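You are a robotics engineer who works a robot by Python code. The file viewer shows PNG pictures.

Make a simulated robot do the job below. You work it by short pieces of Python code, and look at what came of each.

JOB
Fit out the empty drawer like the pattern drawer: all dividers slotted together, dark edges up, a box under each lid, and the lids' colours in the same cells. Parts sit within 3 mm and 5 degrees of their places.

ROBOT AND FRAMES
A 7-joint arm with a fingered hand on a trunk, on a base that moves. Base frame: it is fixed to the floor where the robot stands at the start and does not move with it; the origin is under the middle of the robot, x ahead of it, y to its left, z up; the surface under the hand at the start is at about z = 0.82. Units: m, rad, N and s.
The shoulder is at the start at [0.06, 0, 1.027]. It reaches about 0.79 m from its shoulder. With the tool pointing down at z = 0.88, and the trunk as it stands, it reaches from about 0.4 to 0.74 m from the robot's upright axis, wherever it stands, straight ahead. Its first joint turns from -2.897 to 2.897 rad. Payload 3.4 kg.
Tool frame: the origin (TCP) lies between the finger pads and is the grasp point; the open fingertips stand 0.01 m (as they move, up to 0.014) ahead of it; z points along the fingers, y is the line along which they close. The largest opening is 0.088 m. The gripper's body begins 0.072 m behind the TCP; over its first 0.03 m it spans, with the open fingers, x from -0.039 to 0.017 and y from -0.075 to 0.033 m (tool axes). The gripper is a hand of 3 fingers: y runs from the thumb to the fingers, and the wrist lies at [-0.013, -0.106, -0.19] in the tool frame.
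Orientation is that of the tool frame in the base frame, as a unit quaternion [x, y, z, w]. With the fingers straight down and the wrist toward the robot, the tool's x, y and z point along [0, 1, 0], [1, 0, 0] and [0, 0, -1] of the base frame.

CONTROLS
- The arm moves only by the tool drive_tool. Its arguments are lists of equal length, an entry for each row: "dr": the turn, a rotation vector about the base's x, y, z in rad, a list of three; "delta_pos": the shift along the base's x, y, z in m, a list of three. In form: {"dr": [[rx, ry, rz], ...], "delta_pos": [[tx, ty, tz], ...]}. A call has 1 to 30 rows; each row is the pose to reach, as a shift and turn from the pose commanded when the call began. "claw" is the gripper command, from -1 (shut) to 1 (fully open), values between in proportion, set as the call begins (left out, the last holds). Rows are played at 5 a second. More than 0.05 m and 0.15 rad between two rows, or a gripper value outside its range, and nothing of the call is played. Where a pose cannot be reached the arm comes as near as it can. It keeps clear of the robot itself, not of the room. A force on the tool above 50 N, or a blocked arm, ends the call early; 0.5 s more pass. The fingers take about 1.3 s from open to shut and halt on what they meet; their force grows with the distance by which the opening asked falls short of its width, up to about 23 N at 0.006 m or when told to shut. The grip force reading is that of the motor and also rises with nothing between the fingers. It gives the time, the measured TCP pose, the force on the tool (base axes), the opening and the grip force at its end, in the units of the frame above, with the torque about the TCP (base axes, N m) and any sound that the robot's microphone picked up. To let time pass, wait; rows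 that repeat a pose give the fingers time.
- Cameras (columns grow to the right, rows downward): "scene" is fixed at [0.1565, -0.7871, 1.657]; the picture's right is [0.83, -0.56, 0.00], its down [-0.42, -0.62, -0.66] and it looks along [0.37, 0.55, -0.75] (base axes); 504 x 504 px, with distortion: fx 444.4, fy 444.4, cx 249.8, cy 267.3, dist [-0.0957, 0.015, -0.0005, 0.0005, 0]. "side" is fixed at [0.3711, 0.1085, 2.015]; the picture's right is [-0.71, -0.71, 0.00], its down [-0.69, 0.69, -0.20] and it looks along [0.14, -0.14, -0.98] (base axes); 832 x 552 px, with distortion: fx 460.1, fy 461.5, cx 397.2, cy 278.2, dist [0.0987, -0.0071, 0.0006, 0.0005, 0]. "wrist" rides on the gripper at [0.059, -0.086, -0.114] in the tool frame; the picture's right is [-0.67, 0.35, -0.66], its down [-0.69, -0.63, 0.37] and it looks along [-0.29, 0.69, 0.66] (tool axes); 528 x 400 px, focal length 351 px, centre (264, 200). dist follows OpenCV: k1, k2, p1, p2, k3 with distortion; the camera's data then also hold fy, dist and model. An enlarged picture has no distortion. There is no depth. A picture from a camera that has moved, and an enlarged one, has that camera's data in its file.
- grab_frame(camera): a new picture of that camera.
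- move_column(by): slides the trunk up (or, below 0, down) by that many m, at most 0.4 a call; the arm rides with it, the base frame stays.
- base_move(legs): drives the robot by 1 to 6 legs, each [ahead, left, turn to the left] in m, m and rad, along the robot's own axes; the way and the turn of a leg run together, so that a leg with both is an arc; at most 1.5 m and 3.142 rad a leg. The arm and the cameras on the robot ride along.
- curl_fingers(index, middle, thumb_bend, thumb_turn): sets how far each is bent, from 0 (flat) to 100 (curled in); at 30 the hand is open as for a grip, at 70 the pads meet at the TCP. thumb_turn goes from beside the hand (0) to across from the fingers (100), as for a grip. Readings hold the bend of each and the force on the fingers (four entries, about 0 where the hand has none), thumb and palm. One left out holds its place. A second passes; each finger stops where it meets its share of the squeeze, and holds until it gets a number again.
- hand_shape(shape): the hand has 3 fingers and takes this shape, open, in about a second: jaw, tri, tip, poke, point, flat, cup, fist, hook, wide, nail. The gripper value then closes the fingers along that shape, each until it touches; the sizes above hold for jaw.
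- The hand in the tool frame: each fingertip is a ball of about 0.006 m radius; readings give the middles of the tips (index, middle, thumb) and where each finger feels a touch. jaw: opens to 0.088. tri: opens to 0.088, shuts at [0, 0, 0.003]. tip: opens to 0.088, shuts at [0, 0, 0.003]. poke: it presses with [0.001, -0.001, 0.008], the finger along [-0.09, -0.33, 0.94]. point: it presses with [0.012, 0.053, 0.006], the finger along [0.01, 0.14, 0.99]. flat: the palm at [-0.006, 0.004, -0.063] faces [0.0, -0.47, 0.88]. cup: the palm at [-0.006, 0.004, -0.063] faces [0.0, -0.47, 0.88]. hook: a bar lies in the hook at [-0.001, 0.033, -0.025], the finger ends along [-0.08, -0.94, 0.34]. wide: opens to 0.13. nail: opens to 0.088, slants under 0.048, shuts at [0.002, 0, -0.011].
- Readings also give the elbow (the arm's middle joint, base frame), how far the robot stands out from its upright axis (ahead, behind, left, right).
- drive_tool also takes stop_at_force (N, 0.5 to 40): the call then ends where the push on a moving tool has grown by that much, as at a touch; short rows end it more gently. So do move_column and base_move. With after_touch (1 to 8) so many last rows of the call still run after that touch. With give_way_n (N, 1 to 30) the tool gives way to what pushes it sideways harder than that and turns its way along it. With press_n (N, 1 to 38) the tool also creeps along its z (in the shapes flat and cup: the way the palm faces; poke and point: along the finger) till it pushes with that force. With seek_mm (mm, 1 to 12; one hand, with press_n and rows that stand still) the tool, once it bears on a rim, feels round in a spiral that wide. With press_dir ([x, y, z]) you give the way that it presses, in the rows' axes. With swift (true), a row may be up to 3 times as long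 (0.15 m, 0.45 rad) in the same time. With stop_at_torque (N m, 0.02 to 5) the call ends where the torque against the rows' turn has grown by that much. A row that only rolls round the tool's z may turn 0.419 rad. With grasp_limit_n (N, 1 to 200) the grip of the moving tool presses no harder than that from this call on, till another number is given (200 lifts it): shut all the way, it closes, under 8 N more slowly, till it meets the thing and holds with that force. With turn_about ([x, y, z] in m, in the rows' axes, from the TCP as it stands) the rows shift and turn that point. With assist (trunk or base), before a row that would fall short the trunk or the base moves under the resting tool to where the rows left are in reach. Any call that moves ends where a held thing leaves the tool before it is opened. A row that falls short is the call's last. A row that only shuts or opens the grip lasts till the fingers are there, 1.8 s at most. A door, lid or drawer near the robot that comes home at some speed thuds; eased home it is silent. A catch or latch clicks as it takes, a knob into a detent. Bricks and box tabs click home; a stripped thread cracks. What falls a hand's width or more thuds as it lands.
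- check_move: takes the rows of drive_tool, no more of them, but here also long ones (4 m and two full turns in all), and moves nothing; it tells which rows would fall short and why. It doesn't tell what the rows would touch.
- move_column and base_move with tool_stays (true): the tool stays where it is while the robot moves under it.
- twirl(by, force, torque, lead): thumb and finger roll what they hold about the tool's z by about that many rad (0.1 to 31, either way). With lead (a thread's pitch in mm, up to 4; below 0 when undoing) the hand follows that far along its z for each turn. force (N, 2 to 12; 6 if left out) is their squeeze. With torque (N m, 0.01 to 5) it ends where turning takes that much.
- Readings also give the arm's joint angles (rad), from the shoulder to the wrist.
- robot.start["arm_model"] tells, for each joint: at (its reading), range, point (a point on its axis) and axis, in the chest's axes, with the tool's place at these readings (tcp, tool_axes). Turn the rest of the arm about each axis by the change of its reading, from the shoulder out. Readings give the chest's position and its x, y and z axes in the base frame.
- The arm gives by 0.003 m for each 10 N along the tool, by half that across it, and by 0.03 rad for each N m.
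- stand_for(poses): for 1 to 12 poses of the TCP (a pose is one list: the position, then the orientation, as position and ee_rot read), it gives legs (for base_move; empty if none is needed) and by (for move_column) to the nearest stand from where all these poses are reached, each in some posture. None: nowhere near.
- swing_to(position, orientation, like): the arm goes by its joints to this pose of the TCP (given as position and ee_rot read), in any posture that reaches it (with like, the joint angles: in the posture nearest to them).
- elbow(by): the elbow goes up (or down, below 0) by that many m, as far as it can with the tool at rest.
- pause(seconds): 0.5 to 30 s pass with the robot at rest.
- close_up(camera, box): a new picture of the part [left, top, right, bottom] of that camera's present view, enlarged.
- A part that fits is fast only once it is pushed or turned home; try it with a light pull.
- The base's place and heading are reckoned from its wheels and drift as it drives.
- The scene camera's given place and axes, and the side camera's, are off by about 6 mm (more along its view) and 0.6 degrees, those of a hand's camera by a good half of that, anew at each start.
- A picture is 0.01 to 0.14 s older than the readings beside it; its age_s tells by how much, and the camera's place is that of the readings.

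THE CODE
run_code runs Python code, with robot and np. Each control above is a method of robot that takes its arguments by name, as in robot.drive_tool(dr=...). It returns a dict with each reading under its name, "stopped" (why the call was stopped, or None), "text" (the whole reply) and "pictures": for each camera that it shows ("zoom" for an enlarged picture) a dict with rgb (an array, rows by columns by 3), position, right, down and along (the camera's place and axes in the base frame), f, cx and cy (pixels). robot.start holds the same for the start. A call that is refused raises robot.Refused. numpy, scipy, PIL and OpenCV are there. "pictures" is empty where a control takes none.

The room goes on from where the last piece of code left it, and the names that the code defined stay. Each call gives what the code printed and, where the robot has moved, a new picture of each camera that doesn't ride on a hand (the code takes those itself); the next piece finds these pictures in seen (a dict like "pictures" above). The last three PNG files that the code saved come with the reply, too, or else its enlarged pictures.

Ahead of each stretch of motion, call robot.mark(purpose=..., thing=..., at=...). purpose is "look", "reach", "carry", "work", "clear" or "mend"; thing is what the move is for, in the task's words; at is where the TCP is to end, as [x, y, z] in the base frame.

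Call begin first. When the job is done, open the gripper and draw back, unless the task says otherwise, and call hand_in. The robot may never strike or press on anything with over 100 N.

Request:
begin()

```text
The code runs in /workdir/runs/start0.
time_s: 0.0
position: [0.4037, -0.0847, 1.1258]
ee_rot: [0.707, 0.707, 0.001, 0.001]
contact_force: [0.7, -0.4, -0.4]
wrist_torque: [-0.01, 0.03, 0.01]
opening: 0.0874
grasp_force: 0.0
shape: jaw
bend: [30.0, 30.0, 30.0, 97.0]
finger forces: [0.1, 0.1, 0.0, 0.1, 0.0, 0.0]
fingertips: [[0.0052, 0.0491, 0.0019], [-0.0088, 0.0506, 0.003], [-0.0007, -0.0504, 0.0007]]
joint angles: [0.279, -0.335, -0.082, 1.913, 0.232, 0.963, -0.442]
elbow: [0.0102, 0.0125, 1.2838]
trunk travel left (down, up): [-0.5, 0.09]
robot x, y, heading: [0.002, 0.0033, -0.002]
stands out: [0.468, 0.245, 0.24, 0.236]
chest position: [-0.0002, -0.0002, 1.0274]
chest axes: [[1.0, 0.0, 0.0007], [0.0, 1.0, -0.0004], [-0.0007, 0.0004, 1.0]]
at 0 s; pictures: scene, side
```

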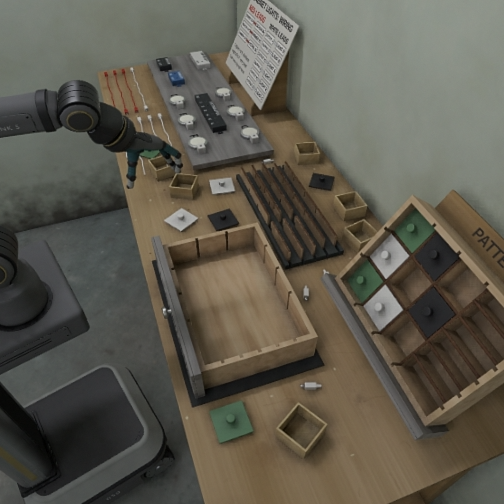

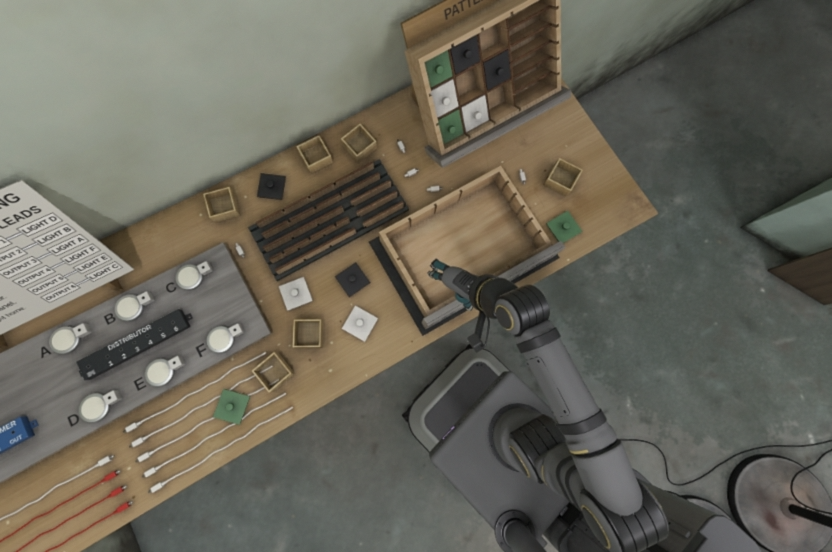

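```python
import numpy as np, cv2, json
from PIL import Image
print(robot.start.keys())
for k,v in robot.start.items():
    if k!='pictures': print(k, v)
for c,p in robot.start['pictures'].items():
    print(c, {k:(v if k!='rgb' else v.shape) for k,v in p.items()})
def save(p,name):
    Image.fromarray(p['rgb'] if isinstance(p,dict) else p).save(name)
r=robot.close_up(camera='scene',box=[320,180,504,450]); z1=r['pictures']['zoom']; save(z1,'a.png')
print({k:(v if k!='rgb' else v.shape) for k,v in z1.items()})
r=robot.close_up(camera='scene',box=[220,140,360,280]); z2=r['pictures']['zoom']; save(z2,'b.png')
r=robot.close_up(camera='scene',box=[140,210,340,410]); z3=r['pictures']['zoom']; save(z3,'c.png')
```

```text
dict_keys(['stopped', 'text', 'time_s', 'position', 'ee_rot', 'contact_force', 'wrist_torque', 'opening', 'grasp_force', 'shape', 'bend', 'finger forces', 'fingertips', 'joint angles', 'elbow', 'trunk travel left (down, up)', 'robot x, y, heading', 'stands out', 'chest position', 'chest axes', 'pictures', 'arm_model'])
stopped None
text time_s: 0.0
position: [0.4037, -0.0847, 1.1258]
ee_rot: [0.707, 0.707, 0.001, 0.001]
contact_force: [0.7, -0.4, -0.4]
wrist_torque: [-0.01, 0.03, 0.01]
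opening: 0.0874
grasp_force: 0.0
shape: jaw
bend: [30.0, 30.0, 30.0, 97.0]
finger forces: [0.1, 0.1, 0.0, 0.1, 0.0, 0.0]
fingertips: [[0.0052, 0.0491, 0.0019], [-0.0088, 0.0506, 0.003], [-0.0007, -0.0504, 0.0007]]
joint angles: [0.279, -0.335, -0.082, 1.913, 0.232, 0.963, -0.442]
elbow: [0.0102, 0.0125, 1.2838]
trunk travel left (down, up): [-0.5, 0.09]
robot x, y, heading: [0.002, 0.0033, -0.002]
stands out: [0.468, 0.245, 0.24, 0.236]
chest position: [-0.0002, -0.0002, 1.0274]
chest axes: [[1.0, 0.0, 0.0007], [0.0, 1.0, -0.0004], [-0.0007, 0.0004, 1.0]]
time_s 0.0
position [0.4037, -0.0847, 1.1258]
ee_rot [0.707, 0.707, 0.001, 0.001]
contact_force [0.7, -0.4, -0.4]
wrist_torque [-0.01, 0.03, 0.01]
opening 0.0874
grasp_force 0.0
shape jaw
bend [30.0, 30.0, 30.0, 97.0]
finger forces [0.1, 0.1, 0.0, 0.1, 0.0, 0.0]
fingertips [[0.0052, 0.0491, 0.0019], [-0.0088, 0.0506, 0.003], [-0.0007, -0.0504, 0.0007]]
joint angles [0.279, -0.335, -0.082, 1.913, 0.232, 0.963, -0.442]
elbow [0.0102, 0.0125, 1.2838]
trunk travel left (down, up) [-0.5, 0.09]
robot x, y, heading [0.002, 0.0033, -0.002]
stands out [0.468, 0.245, 0.24, 0.236]
chest position [-0.0002, -0.0002, 1.0274]
chest axes [[1.0, 0.0, 0.0007], [0.0, 1.0, -0.0004], [-0.0007, 0.0004, 1.0]]
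arm_model {'at': [0.28013, -0.33423, -0.08255, 1.91253, 0.23283, 0.9636, -0.44087], 'range': [[-2.86234, 2.86234], [-1.46608, 2.05949], [-2.56563, 2.56563], [0.03491, 2.56563], [-2.86234, 2.86234], [-2.00713, 2.00713], [-3.00197, 3.00197]], 'point': [[0.0606, -0.0004, -0.1532], [0.0607, -0.0005, 0.0003], [0.0361, 0.0066, 0.0741], [0.009, 0.0114, 0.2575], [0.1021, -0.0244, 0.2908], [0.2999, -0.0984, 0.2889], [0.342, -0.0983, 0.2329]], 'axis': [[-0.0007, 0.0004, -1.0], [0.2765, 0.961, 0.0002], [-0.3146, 0.0903, 0.9449], [0.3504, 0.9362, 0.0272], [0.9366, -0.3503, -0.0093], [0.3408, 0.9043, 0.2571], [0.6015, 0.0005, -0.7989]], 'slides': [False, False, False, False, False, False, False], 'tcp': [0.4057, -0.0856, 0.099], 'tool_axes': [[-0.0002, 1.0, 0.0005], [1.0, 0.0002, -0.0004], [-0.0004, 0.0005, -1.0]]}
scene {'position': array([ 0.1565, -0.7871,  1.657 ]), 'right': array([ 0.8292, -0.559 ,  0.    ]), 'down': array([-0.419 , -0.6215, -0.6619]), 'along': array([ 0.37  ,  0.5488, -0.7496]), 'f': 444.4, 'cx': 249.8, 'cy': 267.3, 'fy': 444.4, 'dist': array([-0.0957,  0.015 , -0.0005,  0.0005,  0.    ]), 'model': 'radial', 'age_s': 0.048, 'rgb': (504, 504, 3)}
wrist {'position': array([ 0.3186, -0.0243,  1.2394]), 'right': array([ 0.3475, -0.6686,  0.6576]), 'down': array([-0.6286, -0.6864, -0.3656]), 'along': array([ 0.6957, -0.2863, -0.6588]), 'f': 351.2, 'cx': 264.0, 'cy': 200.0, 'age_s': 0.048, 'rgb': (400, 528, 3)}
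side {'position': array([0.3711, 0.1085, 2.015 ]), 'right': array([-0.7083, -0.7059,  0.    ]), 'down': array([-0.6913,  0.6937, -0.2024]), 'along': array([ 0.1428, -0.1433, -0.9793]), 'f': 460.1, 'cx': 397.2, 'cy': 278.2, 'fy': 461.5, 'dist': array([ 0.0987, -0.0071,  0.0006,  0.0005,  0.    ]), 'model': 'radial', 'age_s': 0.034, 'rgb': (552, 832, 3)}
{'position': array([ 0.1565, -0.7871,  1.657 ]), 'right': array([ 0.8292, -0.559 ,  0.    ]), 'down': array([-0.419 , -0.6215, -0.6619]), 'along': array([ 0.37  ,  0.5488, -0.7496]), 'f': 793.3, 'cx': -8.9, 'cy': 161.2, 'age_s': 0.048, 'rgb': (504, 504, 3)}
at 0 s; pictures: a.png, b.png, c.png
```

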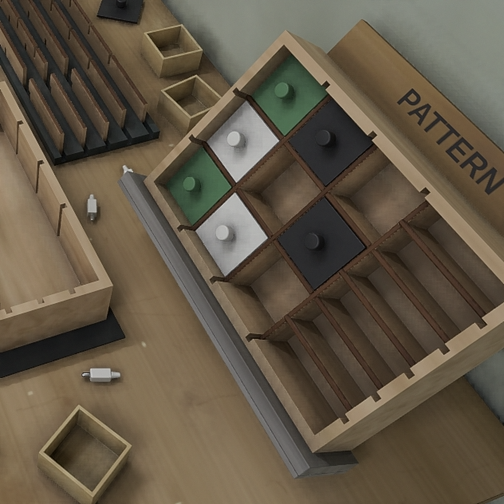

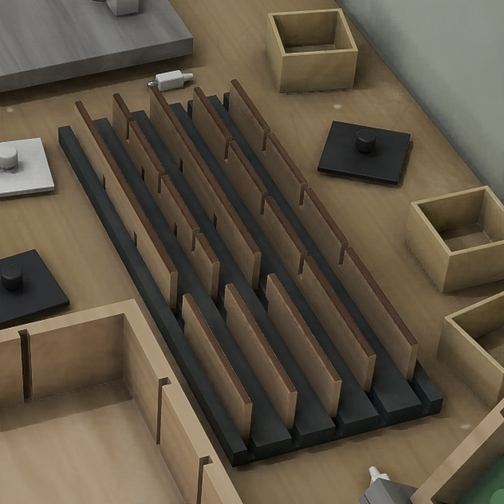

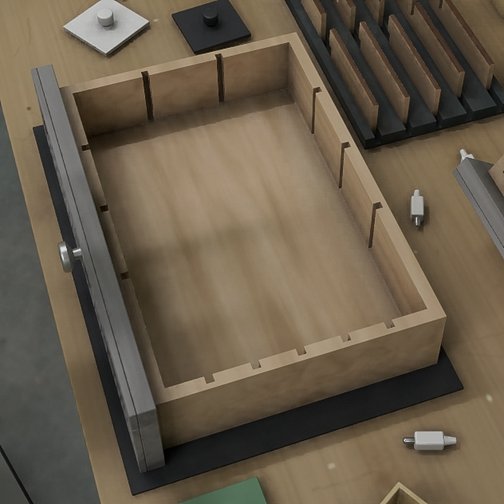

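```python
r=robot.close_up(camera='side',box=[240,145,420,290]); s1=r['pictures']['zoom']; save(s1,'a.png')
print({k:(v if k!='rgb' else v.shape) for k,v in s1.items()})
r=robot.close_up(camera='side',box=[395,0,585,175]); s2=r['pictures']['zoom']; save(s2,'b.png')
r=robot.close_up(camera='side',box=[360,155,600,345]); s3=r['pictures']['zoom']; save(s3,'c.png')
```

```text
{'position': array([0.3711, 0.1085, 2.015 ]), 'right': array([-0.7083, -0.7059,  0.    ]), 'down': array([-0.6913,  0.6937, -0.2024]), 'along': array([ 0.1428, -0.1433, -0.9793]), 'f': 1763.9, 'cx': 670.3, 'cy': 505.1, 'age_s': 0.034, 'rgb': (550, 832, 3)}
at 0 s; pictures: a.png, b.png, c.png
```

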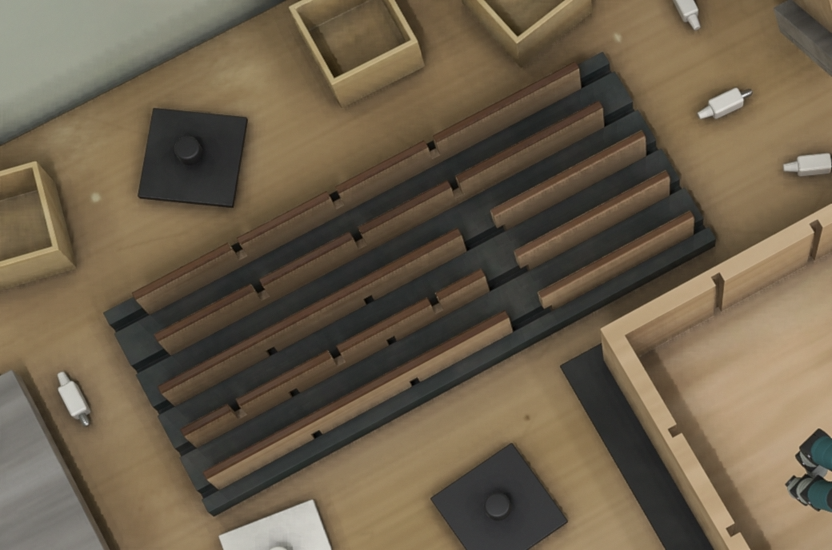

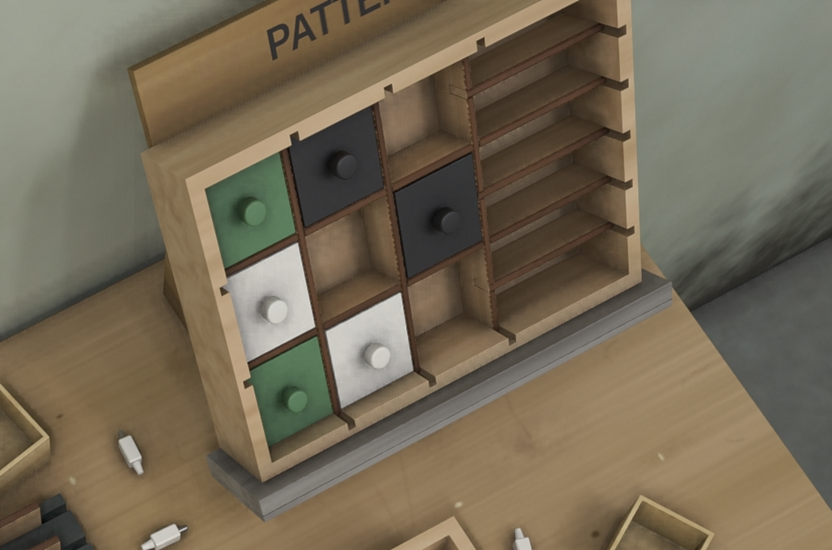

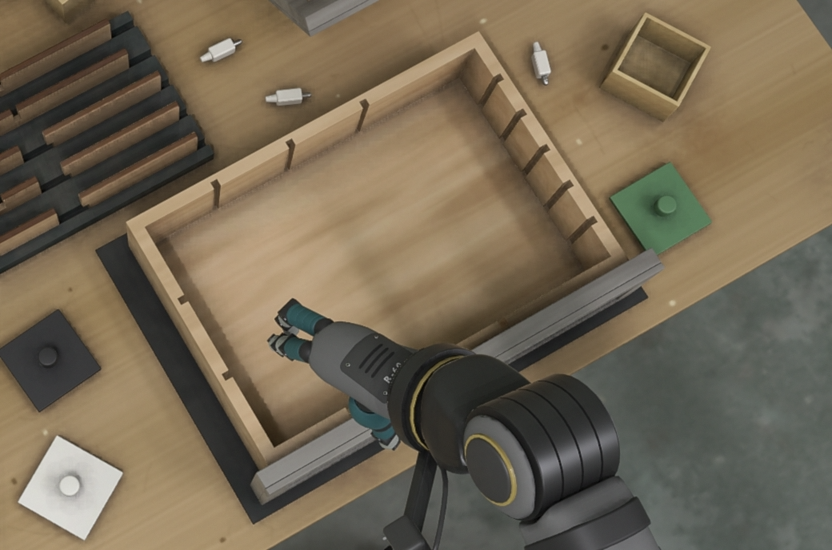

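```python
r=robot.grab_frame(camera='wrist'); w0=r['pictures']['wrist']; 
Image.fromarray(w0['rgb']).resize((1056,800),Image.LANCZOS).save('a.png')
r=robot.close_up(camera='scene',box=[230,150,314,234]); z4=r['pictures']['zoom']; Image.fromarray(z4['rgb']).resize((1008,1008),Image.LANCZOS).save('b.png')
r=robot.close_up(camera='scene',box=[262,190,346,274]); z5=r['pictures']['zoom']; Image.fromarray(z5['rgb']).resize((1008,1008),Image.LANCZOS).save('c.png')
```

```text
at 0 s; pictures: a.png, b.png, c.png
```

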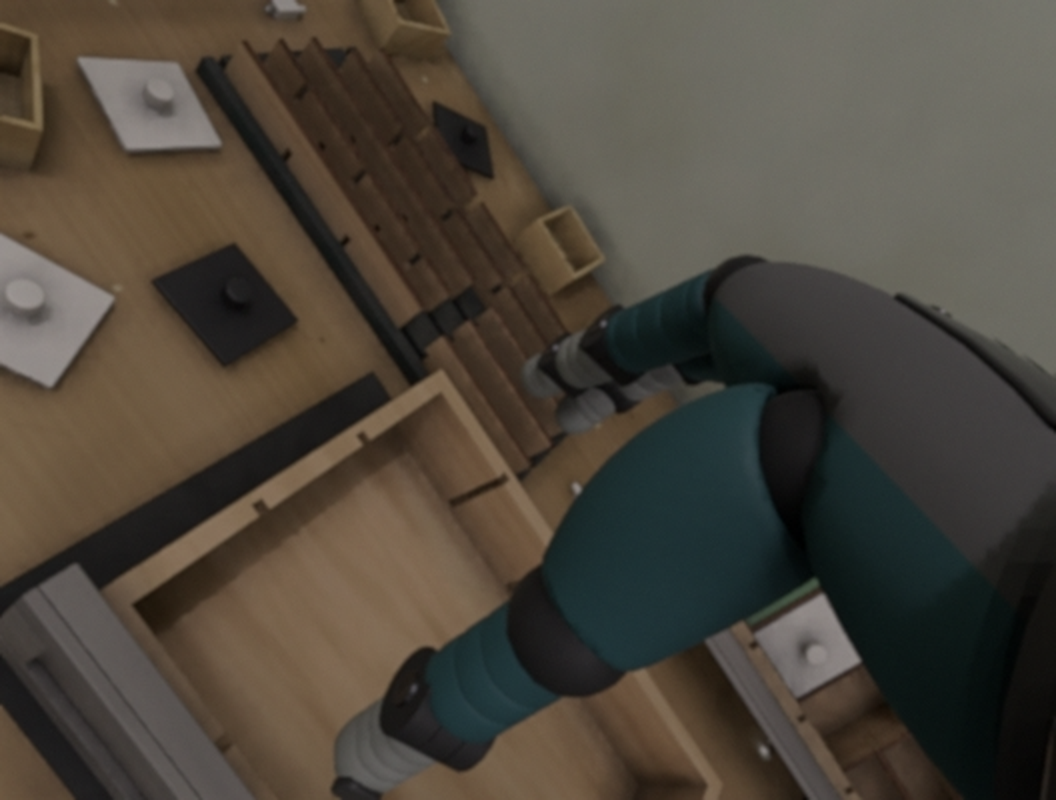

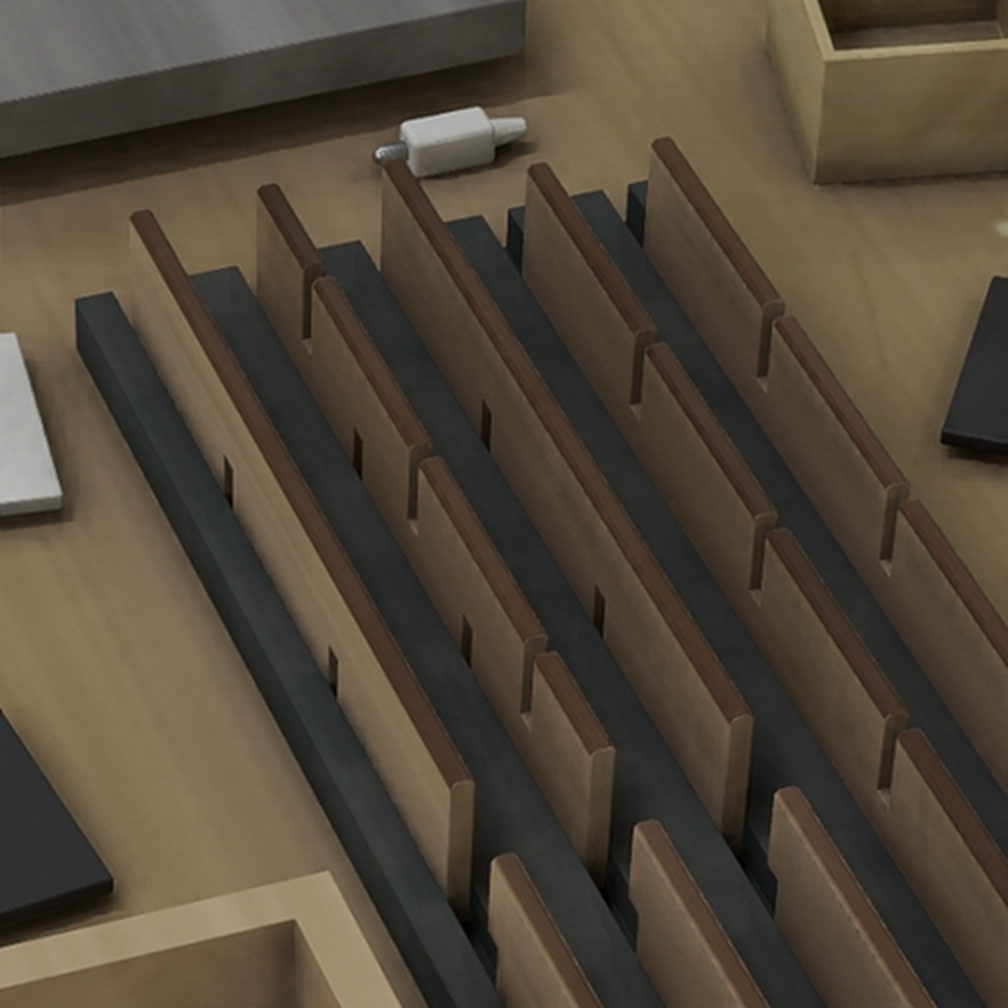

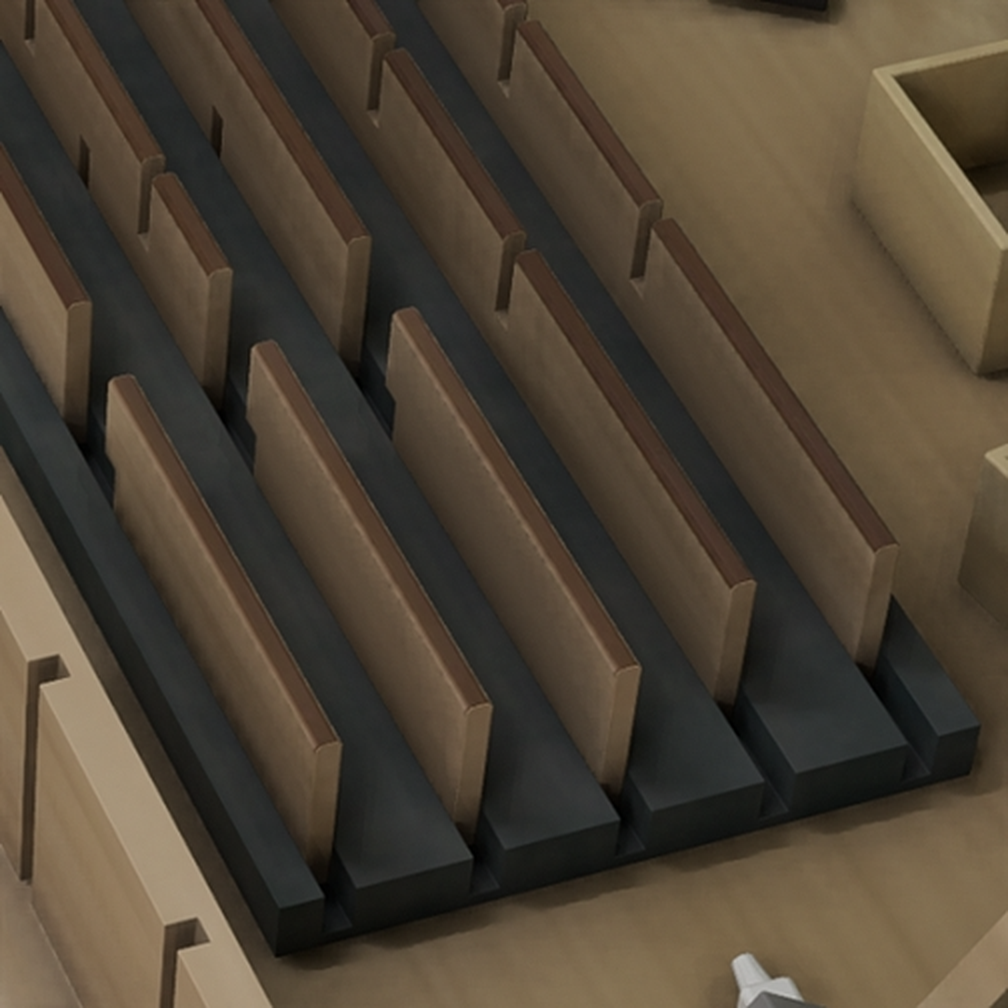

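```python
import time
from scipy.spatial.transform import Rotation as Rot
from scipy.optimize import least_squares
from PIL import ImageDraw
def camR(p): 
    M=np.array([p['right'],p['down'],p['along']],float)
    u,s,vt=np.linalg.svd(M); return u@vt
def mosaic(cam,box,scale=6):
    base=robot.start['pictures'][cam]
    H,W=base['rgb'].shape[:2]
    tw,th=W/scale,H/scale
    l,t,r_,b=box
    f=base['f']*scale
    nx=int(np.ceil((r_-l)/(tw*0.85))); ny=int(np.ceil((b-t)/(th*0.85)))
    xs=np.linspace(l,max(l,r_-tw),nx); ys=np.linspace(t,max(t,b-th),ny)
    tiles=[]
    for y in ys:
        for x in xs:
            bx=[int(x),int(y),min(W,int(x+tw)),min(H,int(y+th))]
            tiles.append(robot.close_up(camera=cam,box=bx)['pictures']['zoom'])
    ext=np.array([[(-z['cx'])/z['f'],(-z['cy'])/z['f'],(z['rgb'].shape[1]-z['cx'])/z['f'],(z['rgb'].shape[0]-z['cy'])/z['f']] for z in tiles])
    x0,y0=ext[:,0].min(),ext[:,1].min(); x1,y1=ext[:,2].max(),ext[:,3].max()
    Wm,Hm=int((x1-x0)*f),int((y1-y0)*f); cx,cy=-x0*f,-y0*f
    acc=np.zeros((Hm,Wm,3),np.float32); ws=np.zeros((Hm,Wm),np.float32)
    for z in tiles:
        s=f/z['f']; h,w=z['rgb'].shape[:2]
        A=np.array([[s,0,cx-s*z['cx']+0.5*s-0.5],[0,s,cy-s*z['cy']+0.5*s-0.5]])
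        wy=np.minimum(np.arange(h)+1,h-np.arange(h)); wx=np.minimum(np.arange(w)+1,w-np.arange(w))
        wt=np.minimum(np.minimum.outer(wy,wx),30).astype(np.float32)
        im=cv2.warpAffine(z['rgb'].astype(np.float32),A,(Wm,Hm),flags=cv2.INTER_CUBIC,borderMode=cv2.BORDER_REPLICATE)
        wt=cv2.warpAffine(wt,A,(Wm,Hm))
        acc+=im*wt[...,None]; ws+=wt
    rgb=np.clip(acc/np.maximum(ws,1e-6)[...,None],0,255).astype(np.uint8)
    z=tiles[0]
    return dict(rgb=rgb,position=z['position'],right=z['right'],down=z['down'],along=z['along'],f=f,cx=cx,cy=cy,cam=cam)
t0=time.time()
MS=mosaic('scene',[120,130,504,470]); print(time.time()-t0, MS['rgb'].shape)
MT=mosaic('side',[190,0,670,440]); print(time.time()-t0, MT['rgb'].shape)
import pickle; pickle.dump((MS,MT,w0),open('m0.pkl','wb'))
Image.fromarray(MS['rgb']).resize((MS['rgb'].shape[1]//2,MS['rgb'].shape[0]//2),Image.LANCZOS).save('a.png')
Image.fromarray(MT['rgb']).resize((MT['rgb'].shape[1]//2,MT['rgb'].shape[0]//2),Image.LANCZOS).save('b.png')
```

```text
62.35797905921936 (2154, 2414, 3)
161.47289943695068 (2579, 2832, 3)
at 0 s; pictures: a.png, b.png
```

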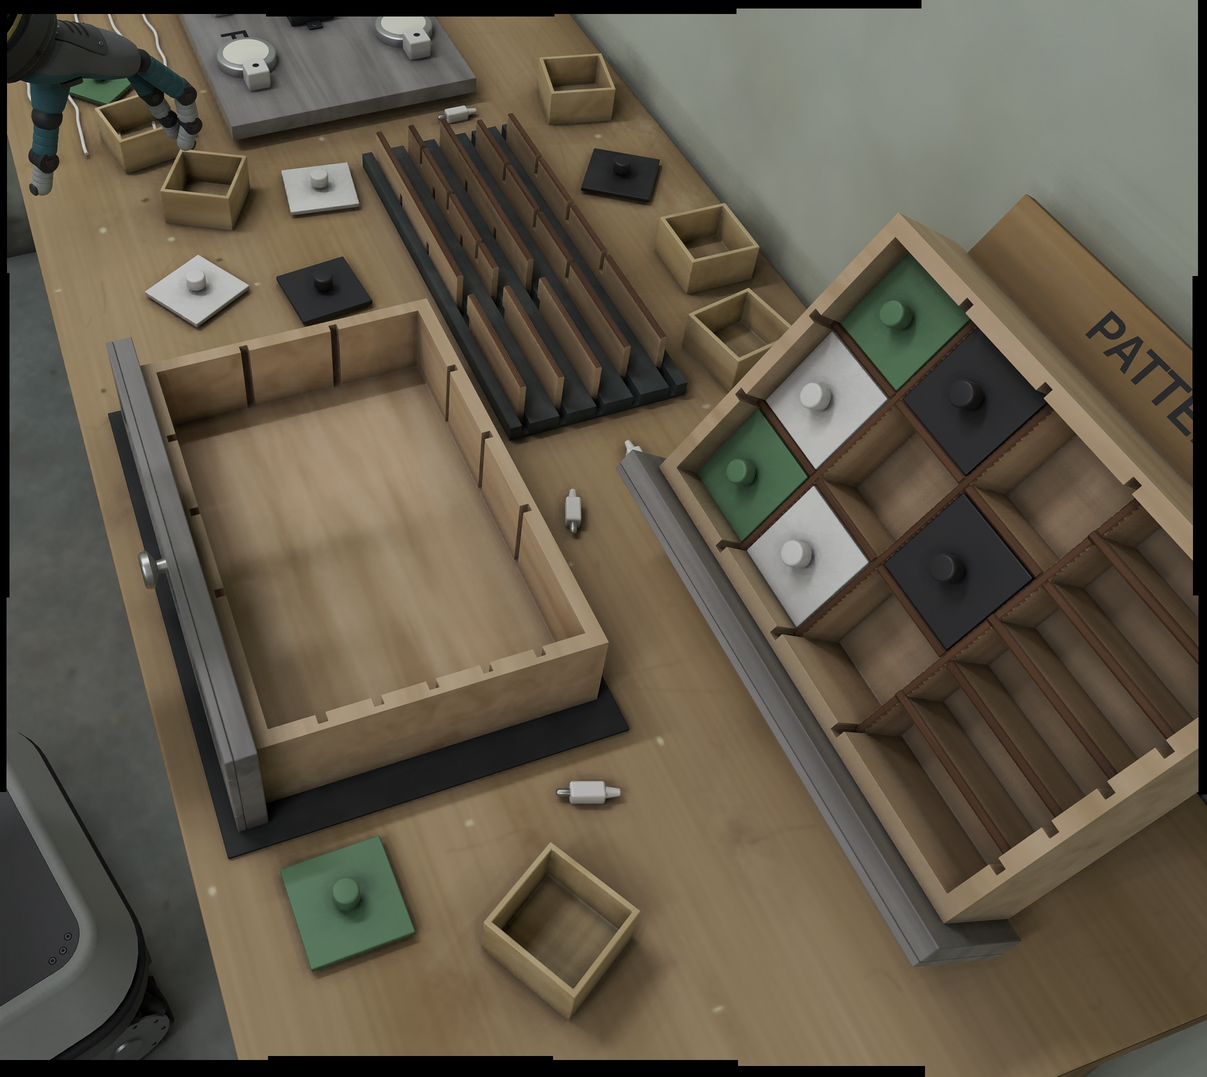

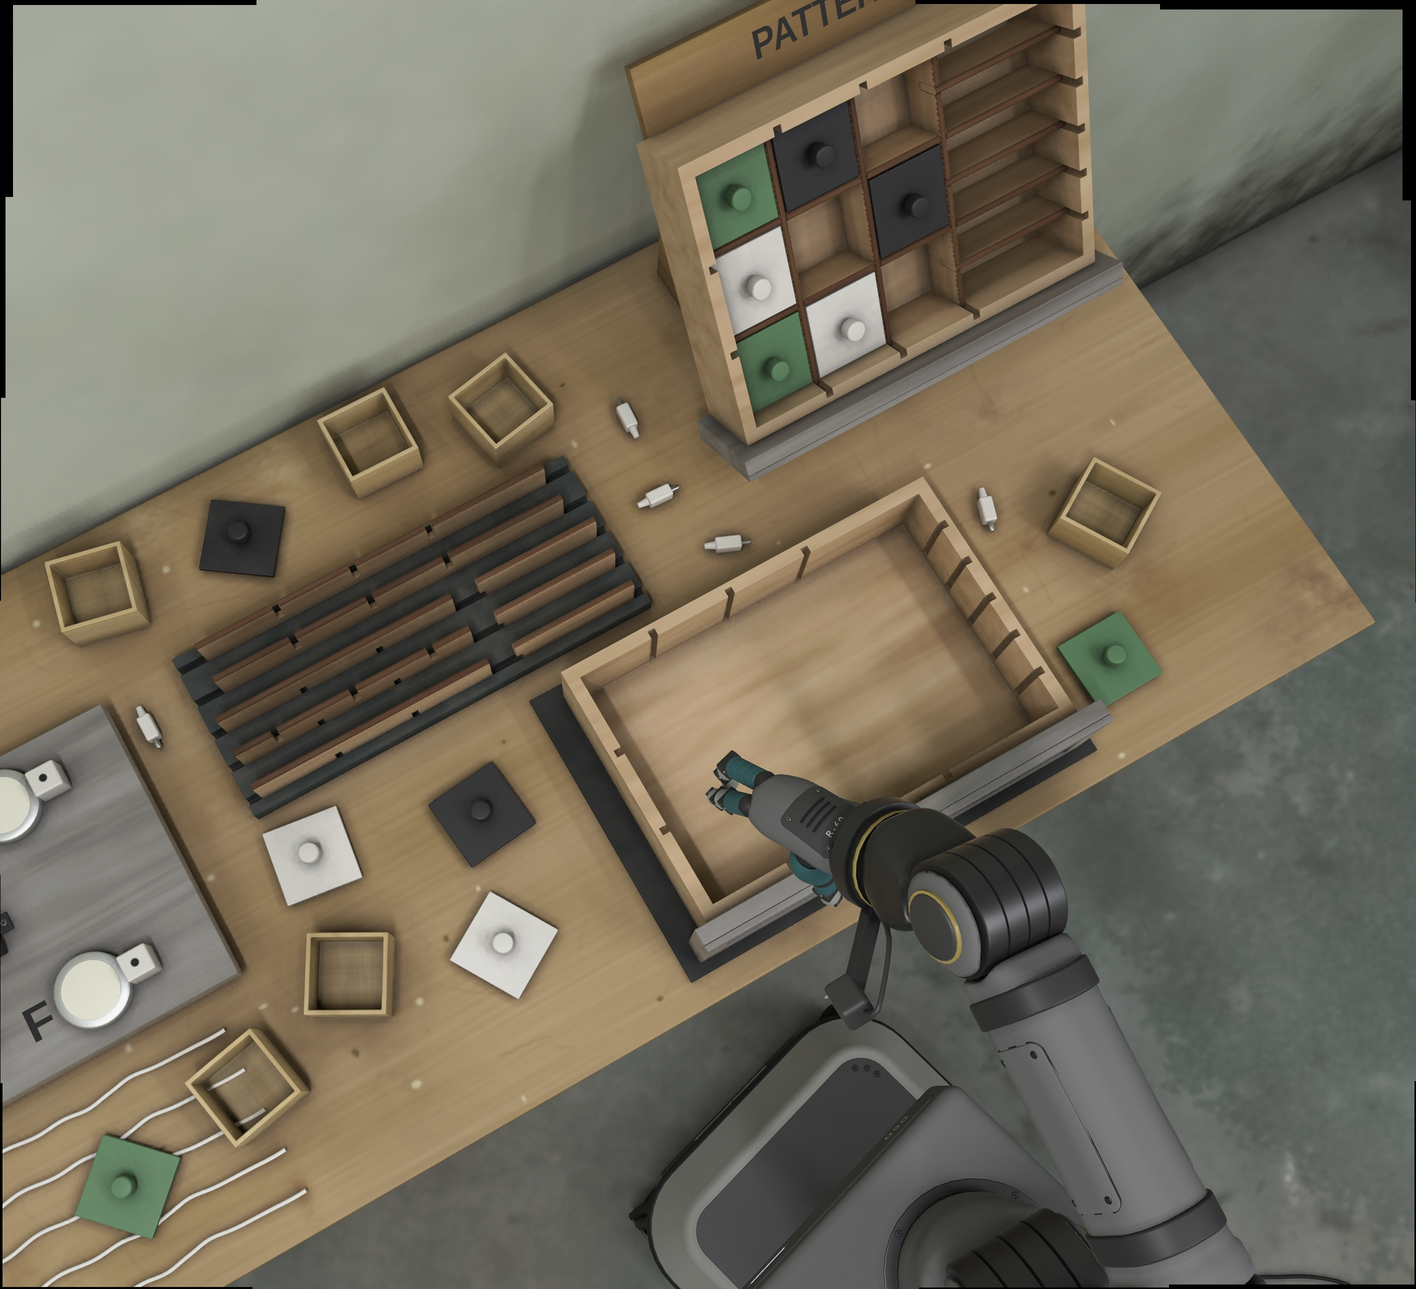

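```python
def proj(p,X):
    X=np.asarray(X,float); R=p.get('R',None)
    if R is None: R=camR(p)
    c=(X-np.asarray(p['position']))@R.T
    x=c[...,0]/c[...,2]; y=c[...,1]/c[...,2]
    if 'dist' in p and p['dist'] is not None:
        k1,k2,p1,p2,k3=p['dist']; r2=x*x+y*y; d=1+k1*r2+k2*r2*r2+k3*r2**3
        x,y=x*d+2*p1*x*y+p2*(r2+2*x*x), y*d+p1*(r2+2*y*y)+2*p2*x*y
    return np.stack([p['f']*x+p['cx'],p.get('fy',p['f'])*y+p['cy']],-1)
def ray(p,uv):
    R=p.get('R',None)
    if R is None: R=camR(p)
    x=(uv[0]-p['cx'])/p['f']; y=(uv[1]-p['cy'])/p.get('fy',p['f'])
    if 'dist' in p and p['dist'] is not None:
        q=cv2.undistortPoints(np.array([[[x,y]]],float),np.eye(3),np.asarray(p['dist'],float))[0,0]; x,y=q
    d=R.T@np.array([x,y,1.]); return np.asarray(p['position'],float),d/np.linalg.norm(d)
def onz(p,uv,z):
    o,d=ray(p,uv); return o+d*(z-o[2])/d[2]
def tri(obs):
    A=np.zeros((3,3)); b=np.zeros(3); rs=[]
    for p,uv in obs:
        o,d=ray(p,uv); M=np.eye(3)-np.outer(d,d); A+=M; b+=M@o; rs.append((o,M))
    X=np.linalg.solve(A,b); return X,[np.linalg.norm(M@(X-o)) for o,M in rs]
np.set_printoptions(precision=4,suppress=True,linewidth=160)
C={'dBL':((426,298),(562,673)),'dBR':((608,642),(924,477)),'matFR':((229,858),(1097,748)),'matFL':((108,413),(692,981)),
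's1':((660,741),(927,466)),'s2':((470,823),(1026,590)),'s3':((212,890),(1122,756)),'s4':((717,1009),(1113,422)),'s5':((103,230),(416,1084)),'s6':((171,239),(419,1001)),'s7':((706,406),(574,444)),
'kG1':((345,890),(1116,655)),'kW1':((196,277),(503,943)),'kW2':((319,176),(309,852)),'kB1':((323,278),(481,810)),'kB2':((622,164),(238,530)),
'bx1a':((551,843),(1065,517)),'bx1b':((640,911),(1095,458)),'bx1c':((570,991),(1161,493)),'bx1d':((484,923),(1128,553)),
'bx1a2':((551,843),(1062,518)),
'L1a':((512,114),(197,646)),'L1b':((662,335),(544,466)),'L2a':((480,121),(214,679)),'C1a':((379,132),(254,787)),'C1b':((459,277),(488,661)),'S1b':((522,386),(632,583)),
'bx2':((539,57),(46,561)),'bx2b':((605,54),(121,542)),
}
for k,(a,b) in C.items():
    X,e=tri([(MS,np.array(a)*2.),(MT,np.array(b)*2.)]); print(k,X,np.array(e)*1000)
print('G2',onz(MT,(246,2372),0.84),'bx',onz(MT,(490,2170),0.86),onz(MT,(692,1946),0.86),onz(MT,(182,1176),0.86),onz(MT,(736,870),0.86),onz(MT,(1002,802),0.86))
```

```text
dBL [ 0.646  -0.1066  0.8857] [6.994 6.994]
dBR [ 0.5508 -0.4576  0.8865] [4.4747 4.4747]
matFR [ 0.275  -0.4136  0.8082] [5.6454 5.6454]
matFL [ 0.3853 -0.0057  0.8083] [8.0241 8.0241]
s1 [ 0.569  -0.5077  0.8071] [4.7763 4.7763]
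s2 [ 0.4214 -0.482   0.8062] [4.4444 4.4444]
s3 [ 0.2547 -0.4252  0.8057] [4.8476 4.8476]
s4 [ 0.4753 -0.6659  0.8073] [3.7209 3.7209]
s5 [0.4909 0.2252 0.8026] [9.2717 9.2717]
s6 [0.5403 0.1747 0.8035] [9.5018 9.5018]
s7 [ 0.8174 -0.2869  0.809 ] [6.9659 6.9659]
kG1 [ 0.3221 -0.4822  0.8284] [4.5012 4.5012]
kW1 [0.5231 0.088  0.8263] [8.0819 8.0819]
kW2 [0.6985 0.1528 0.8269] [9.6505 9.6505]
kB1 [0.6203 0.0206 0.8271] [8.4456 8.4456]
kB2 [ 0.9636 -0.0026  0.8286] [10.393 10.393]
bx1a [ 0.4416 -0.5374  0.8505] [3.428 3.428]
bx1b [ 0.4606 -0.6017  0.8476] [3.1502 3.1502]
bx1c [ 0.3948 -0.616   0.8504] [4.0639 4.0639]
bx1d [ 0.3781 -0.5538  0.8459] [4.2915 4.2915]
bx1a2 [ 0.4429 -0.5365  0.8474] [3.6183 3.6183]
L1a [0.8957 0.0973 0.8563] [8.9271 8.9271]
L1b [ 0.8017 -0.2356  0.8617] [6.7448 6.7448]
L2a [0.8628 0.1069 0.8552] [9.2314 9.2314]
C1a [0.7661 0.1467 0.8563] [8.9089 8.9089]
C1b [ 0.7061 -0.0739  0.8557] [8.0474 8.0474]
S1b [ 0.6685 -0.214   0.8577] [6.7298 6.7298]
bx2 [1.0017 0.1475 0.8782] [40.4227 40.4227]
bx2b [0.9956 0.0809 0.8981] [6.3115 6.3115]
G2 [0.607  0.4463 0.84  ] bx [0.5927 0.3172 0.86  ] [0.6012 0.1964 0.86  ] [1.0098 0.1247 0.86  ] [ 0.9435 -0.1481  0.86  ] [ 0.8822 -0.2564  0.86  ]
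at 0 s; pictures: none, as the robot has not moved
```

```python
def sheet(p,pts,name,half=30,zoom=4,cols=5,gain=1.0,marks=None):
    """pts: dict name->(u,v); each tile centred on (u,v), cross at centre, ticks each 10 px"""
    tiles=[]
    img=p['rgb']
    for k,(u,v) in pts.items():
        A=np.array([[zoom,0,-(u-half)*zoom],[0,zoom,-(v-half)*zoom]],float)
        t=cv2.warpAffine(img,A,(2*half*zoom,2*half*zoom),flags=cv2.INTER_CUBIC)
        t=np.clip(t.astype(float)*gain,0,255).astype(np.uint8)
        c=half*zoom
        for a,b in (((c-14,c),(c-4,c)),((c+4,c),(c+14,c)),((c,c-14),(c,c-4)),((c,c+4),(c,c+14))): cv2.line(t,a,b,(255,0,0),1)
        cv2.putText(t,f'{k} {u:.0f},{v:.0f}',(3,13),cv2.FONT_HERSHEY_SIMPLEX,0.45,(255,255,0),1,cv2.LINE_AA)
        t[-1,:]=255;t[:,-1]=255
        tiles.append(t)
    while len(tiles)%cols: tiles.append(np.zeros_like(tiles[0]))
    Image.fromarray(np.vstack([np.hstack(tiles[i:i+cols]) for i in range(0,len(tiles),cols)])).save(name)
def crop(p,box,name,zoom=2,gain=1.0,step=50,lines=None,pts=None):
    l,t,r_,b=box
    A=np.array([[zoom,0,-l*zoom],[0,zoom,-t*zoom]],float)
    im=cv2.warpAffine(p['rgb'],A,(int((r_-l)*zoom),int((b-t)*zoom)),flags=cv2.INTER_CUBIC)
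    im=np.clip(im.astype(float)*gain,0,255).astype(np.uint8)
    if step:
        for x in range(int(np.ceil(l/step))*step,int(r_),step):
            cv2.line(im,(int((x-l)*zoom),0),(int((x-l)*zoom),8),(255,255,0),1); cv2.putText(im,str(x),(int((x-l)*zoom)+2,20),cv2.FONT_HERSHEY_SIMPLEX,0.4,(255,255,0),1,cv2.LINE_AA)
        for y in range(int(np.ceil(t/step))*step,int(b),step):
            cv2.line(im,(0,int((y-t)*zoom)),(8,int((y-t)*zoom)),(255,255,0),1); cv2.putText(im,str(y),(10,int((y-t)*zoom)+4),cv2.FONT_HERSHEY_SIMPLEX,0.4,(255,255,0),1,cv2.LINE_AA)
    if lines is not None:
        for a,b_ in lines:
            q=(proj(p,np.linspace(a,b_,8))-[l,t])*zoom
            if np.abs(q).max()<20000: cv2.polylines(im,[np.round(q*16).astype(np.int32)],False,(255,0,0),1,cv2.LINE_AA,4)
    if pts is not None:
        for X in pts:
            q=(proj(p,X)-[l,t])*zoom; cv2.circle(im,tuple(np.round(q*16).astype(int).tolist()),3*16,(0,255,255),1,cv2.LINE_AA,4)
    Image.fromarray(im).save(name)
crop(MS,(200,560,1300,1720),'a.png',zoom=1.2)
crop(MT,(1040,920,2260,1980),'b.png',zoom=1.2)
```

```text
at 0 s; pictures: a.png, b.png
```

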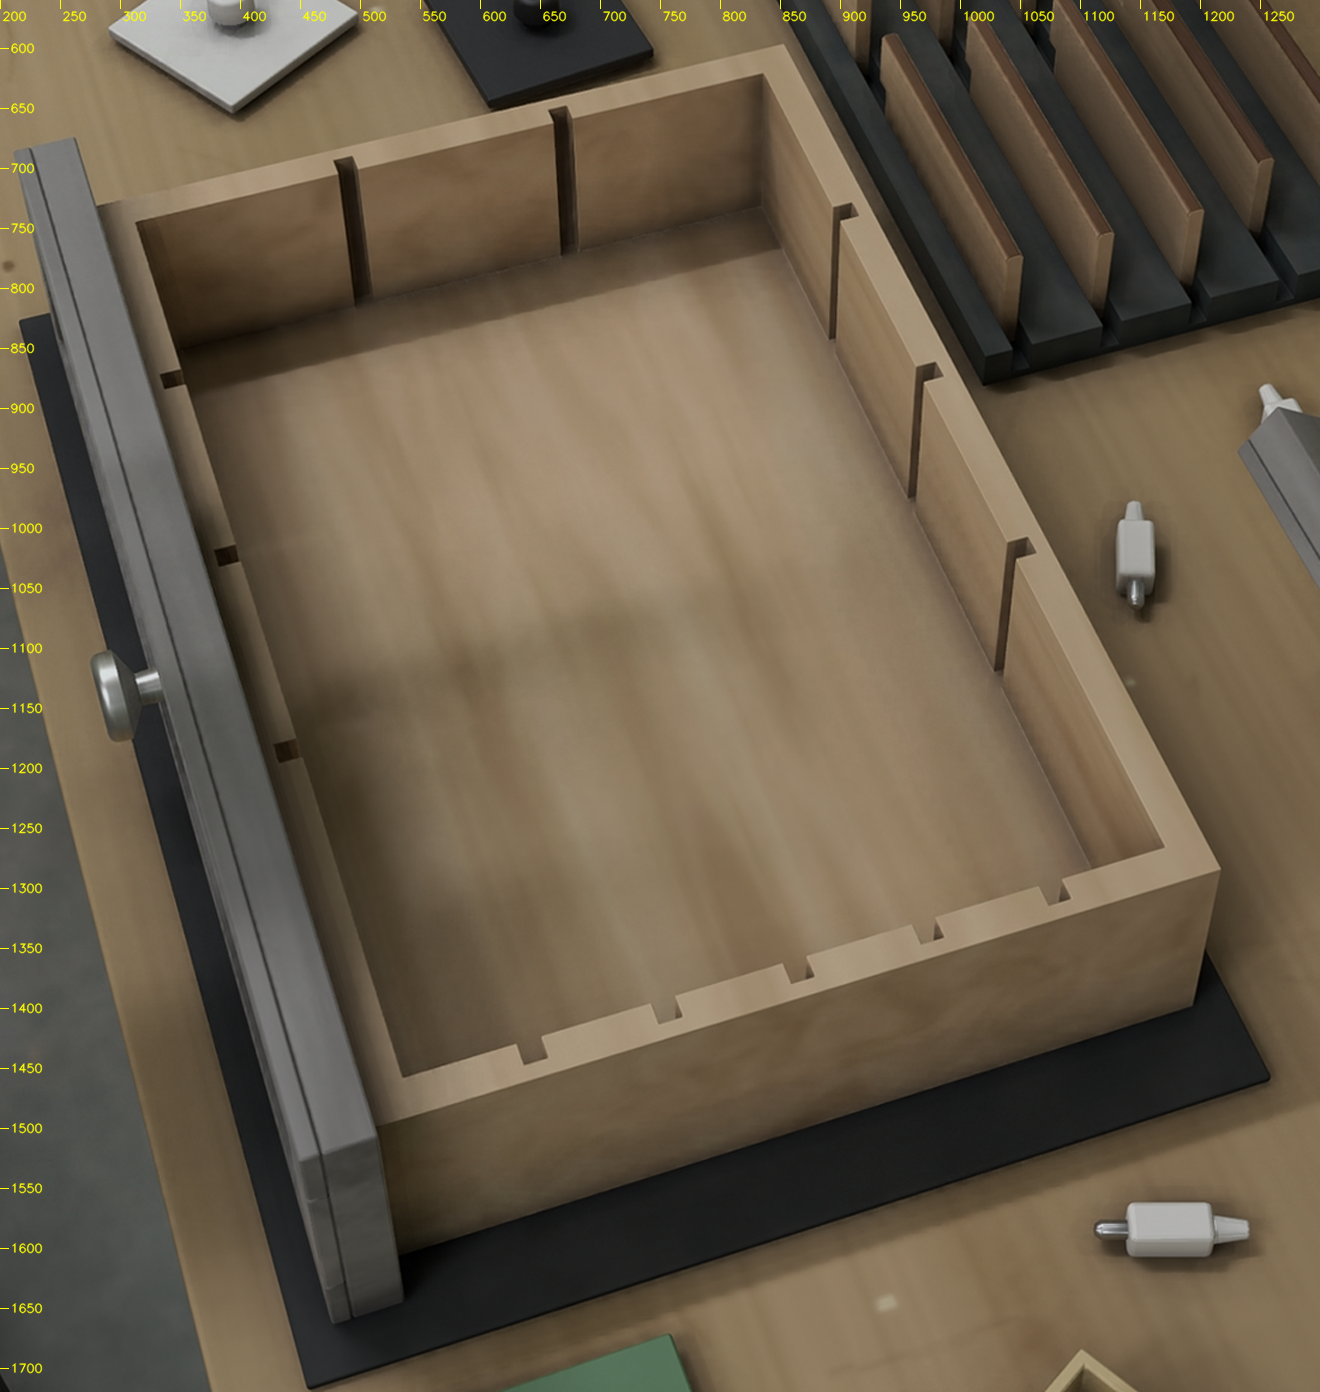

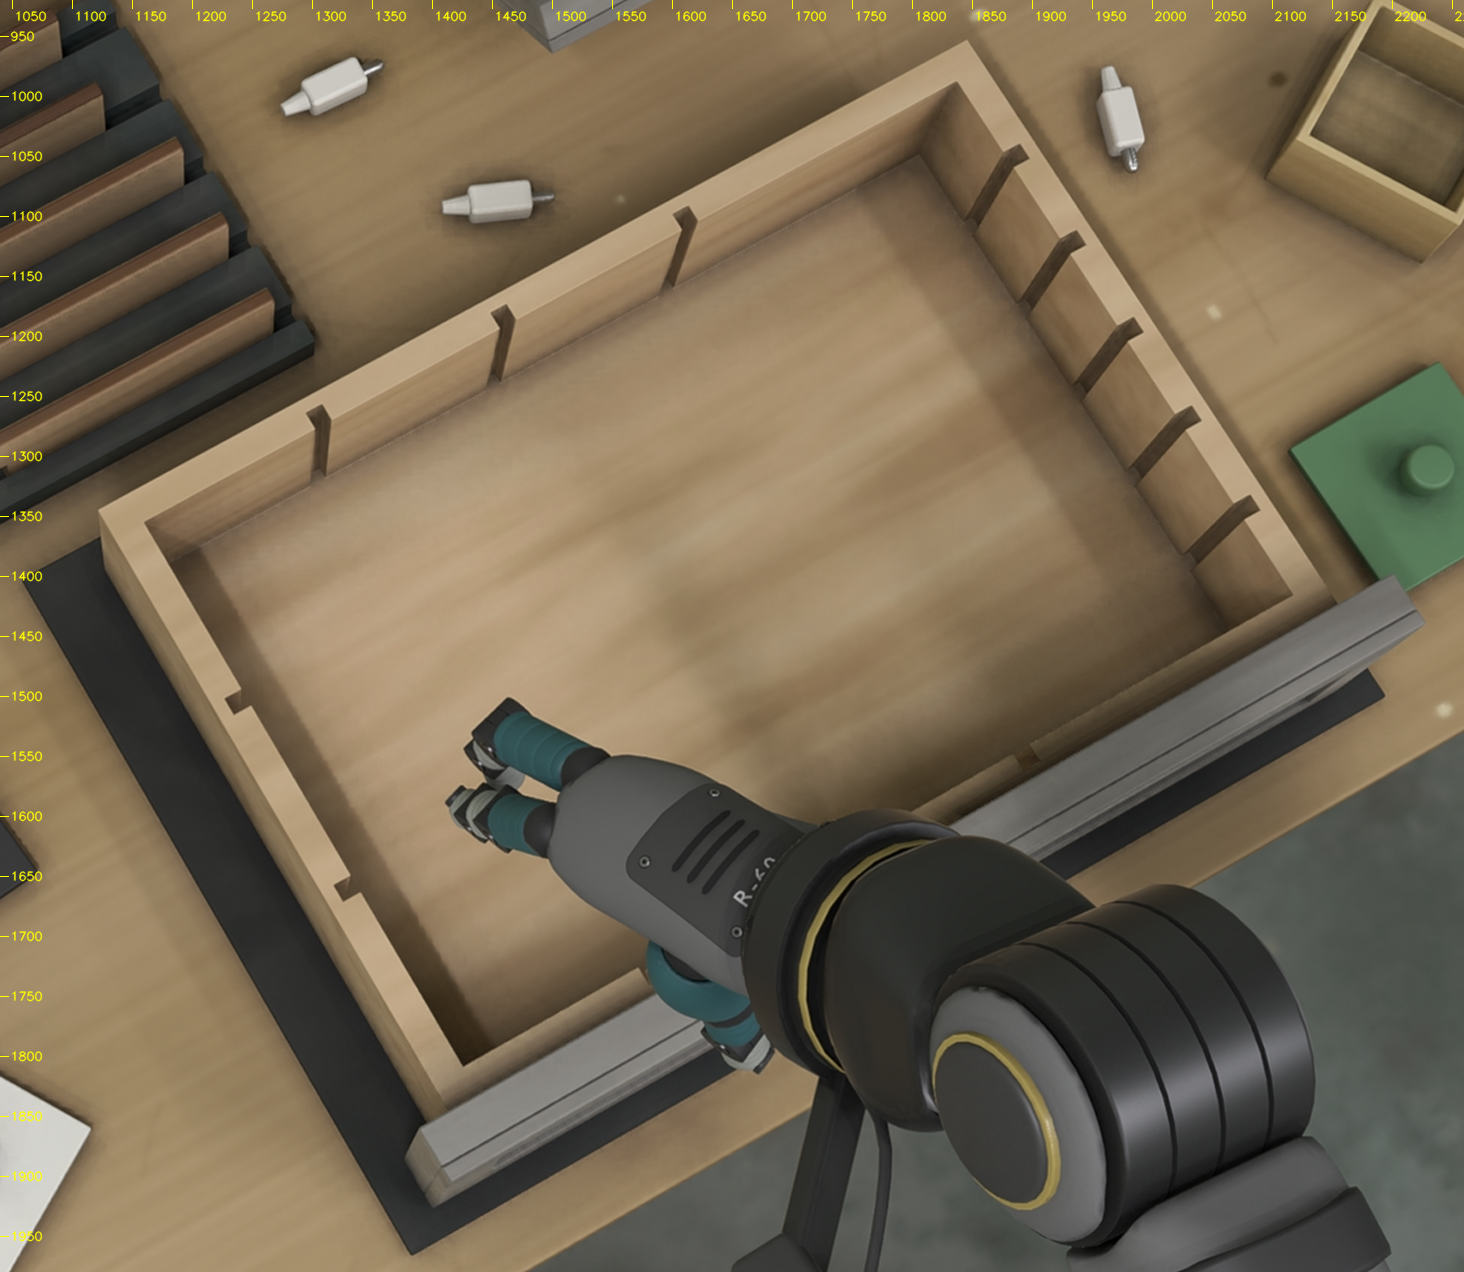

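```python
crop(MS,(700,200,1400,900),'a.png',zoom=2,gain=1.3)
crop(MT,(330,890,1330,1660),'b.png',zoom=1.5,gain=1.2)
r=robot.close_up(camera='wrist',box=[0,0,528,400]); print({k:(v if k!='rgb' else v.shape) for k,v in r['pictures']['zoom'].items()})
WZ=mosaic('wrist',[0,0,528,400],scale=2.5)
print(WZ['rgb'].shape, WZ['f'],WZ['cx'],WZ['cy'])
crop(WZ,(0,0,WZ['rgb'].shape[1],WZ['rgb'].shape[0]),'c.png',zoom=1,gain=1.6)
```

```text
{'position': array([ 0.3186, -0.0243,  1.2394]), 'right': array([ 0.3475, -0.6686,  0.6576]), 'down': array([-0.6286, -0.6864, -0.3656]), 'along': array([ 0.6957, -0.2863, -0.6588]), 'f': 351.2, 'cx': 264.0, 'cy': 200.0, 'age_s': 0.048, 'rgb': (400, 528, 3)}
(1000, 1319, 3) 878.0 660.0 500.0
at 0 s; pictures: a.png, b.png, c.png
```

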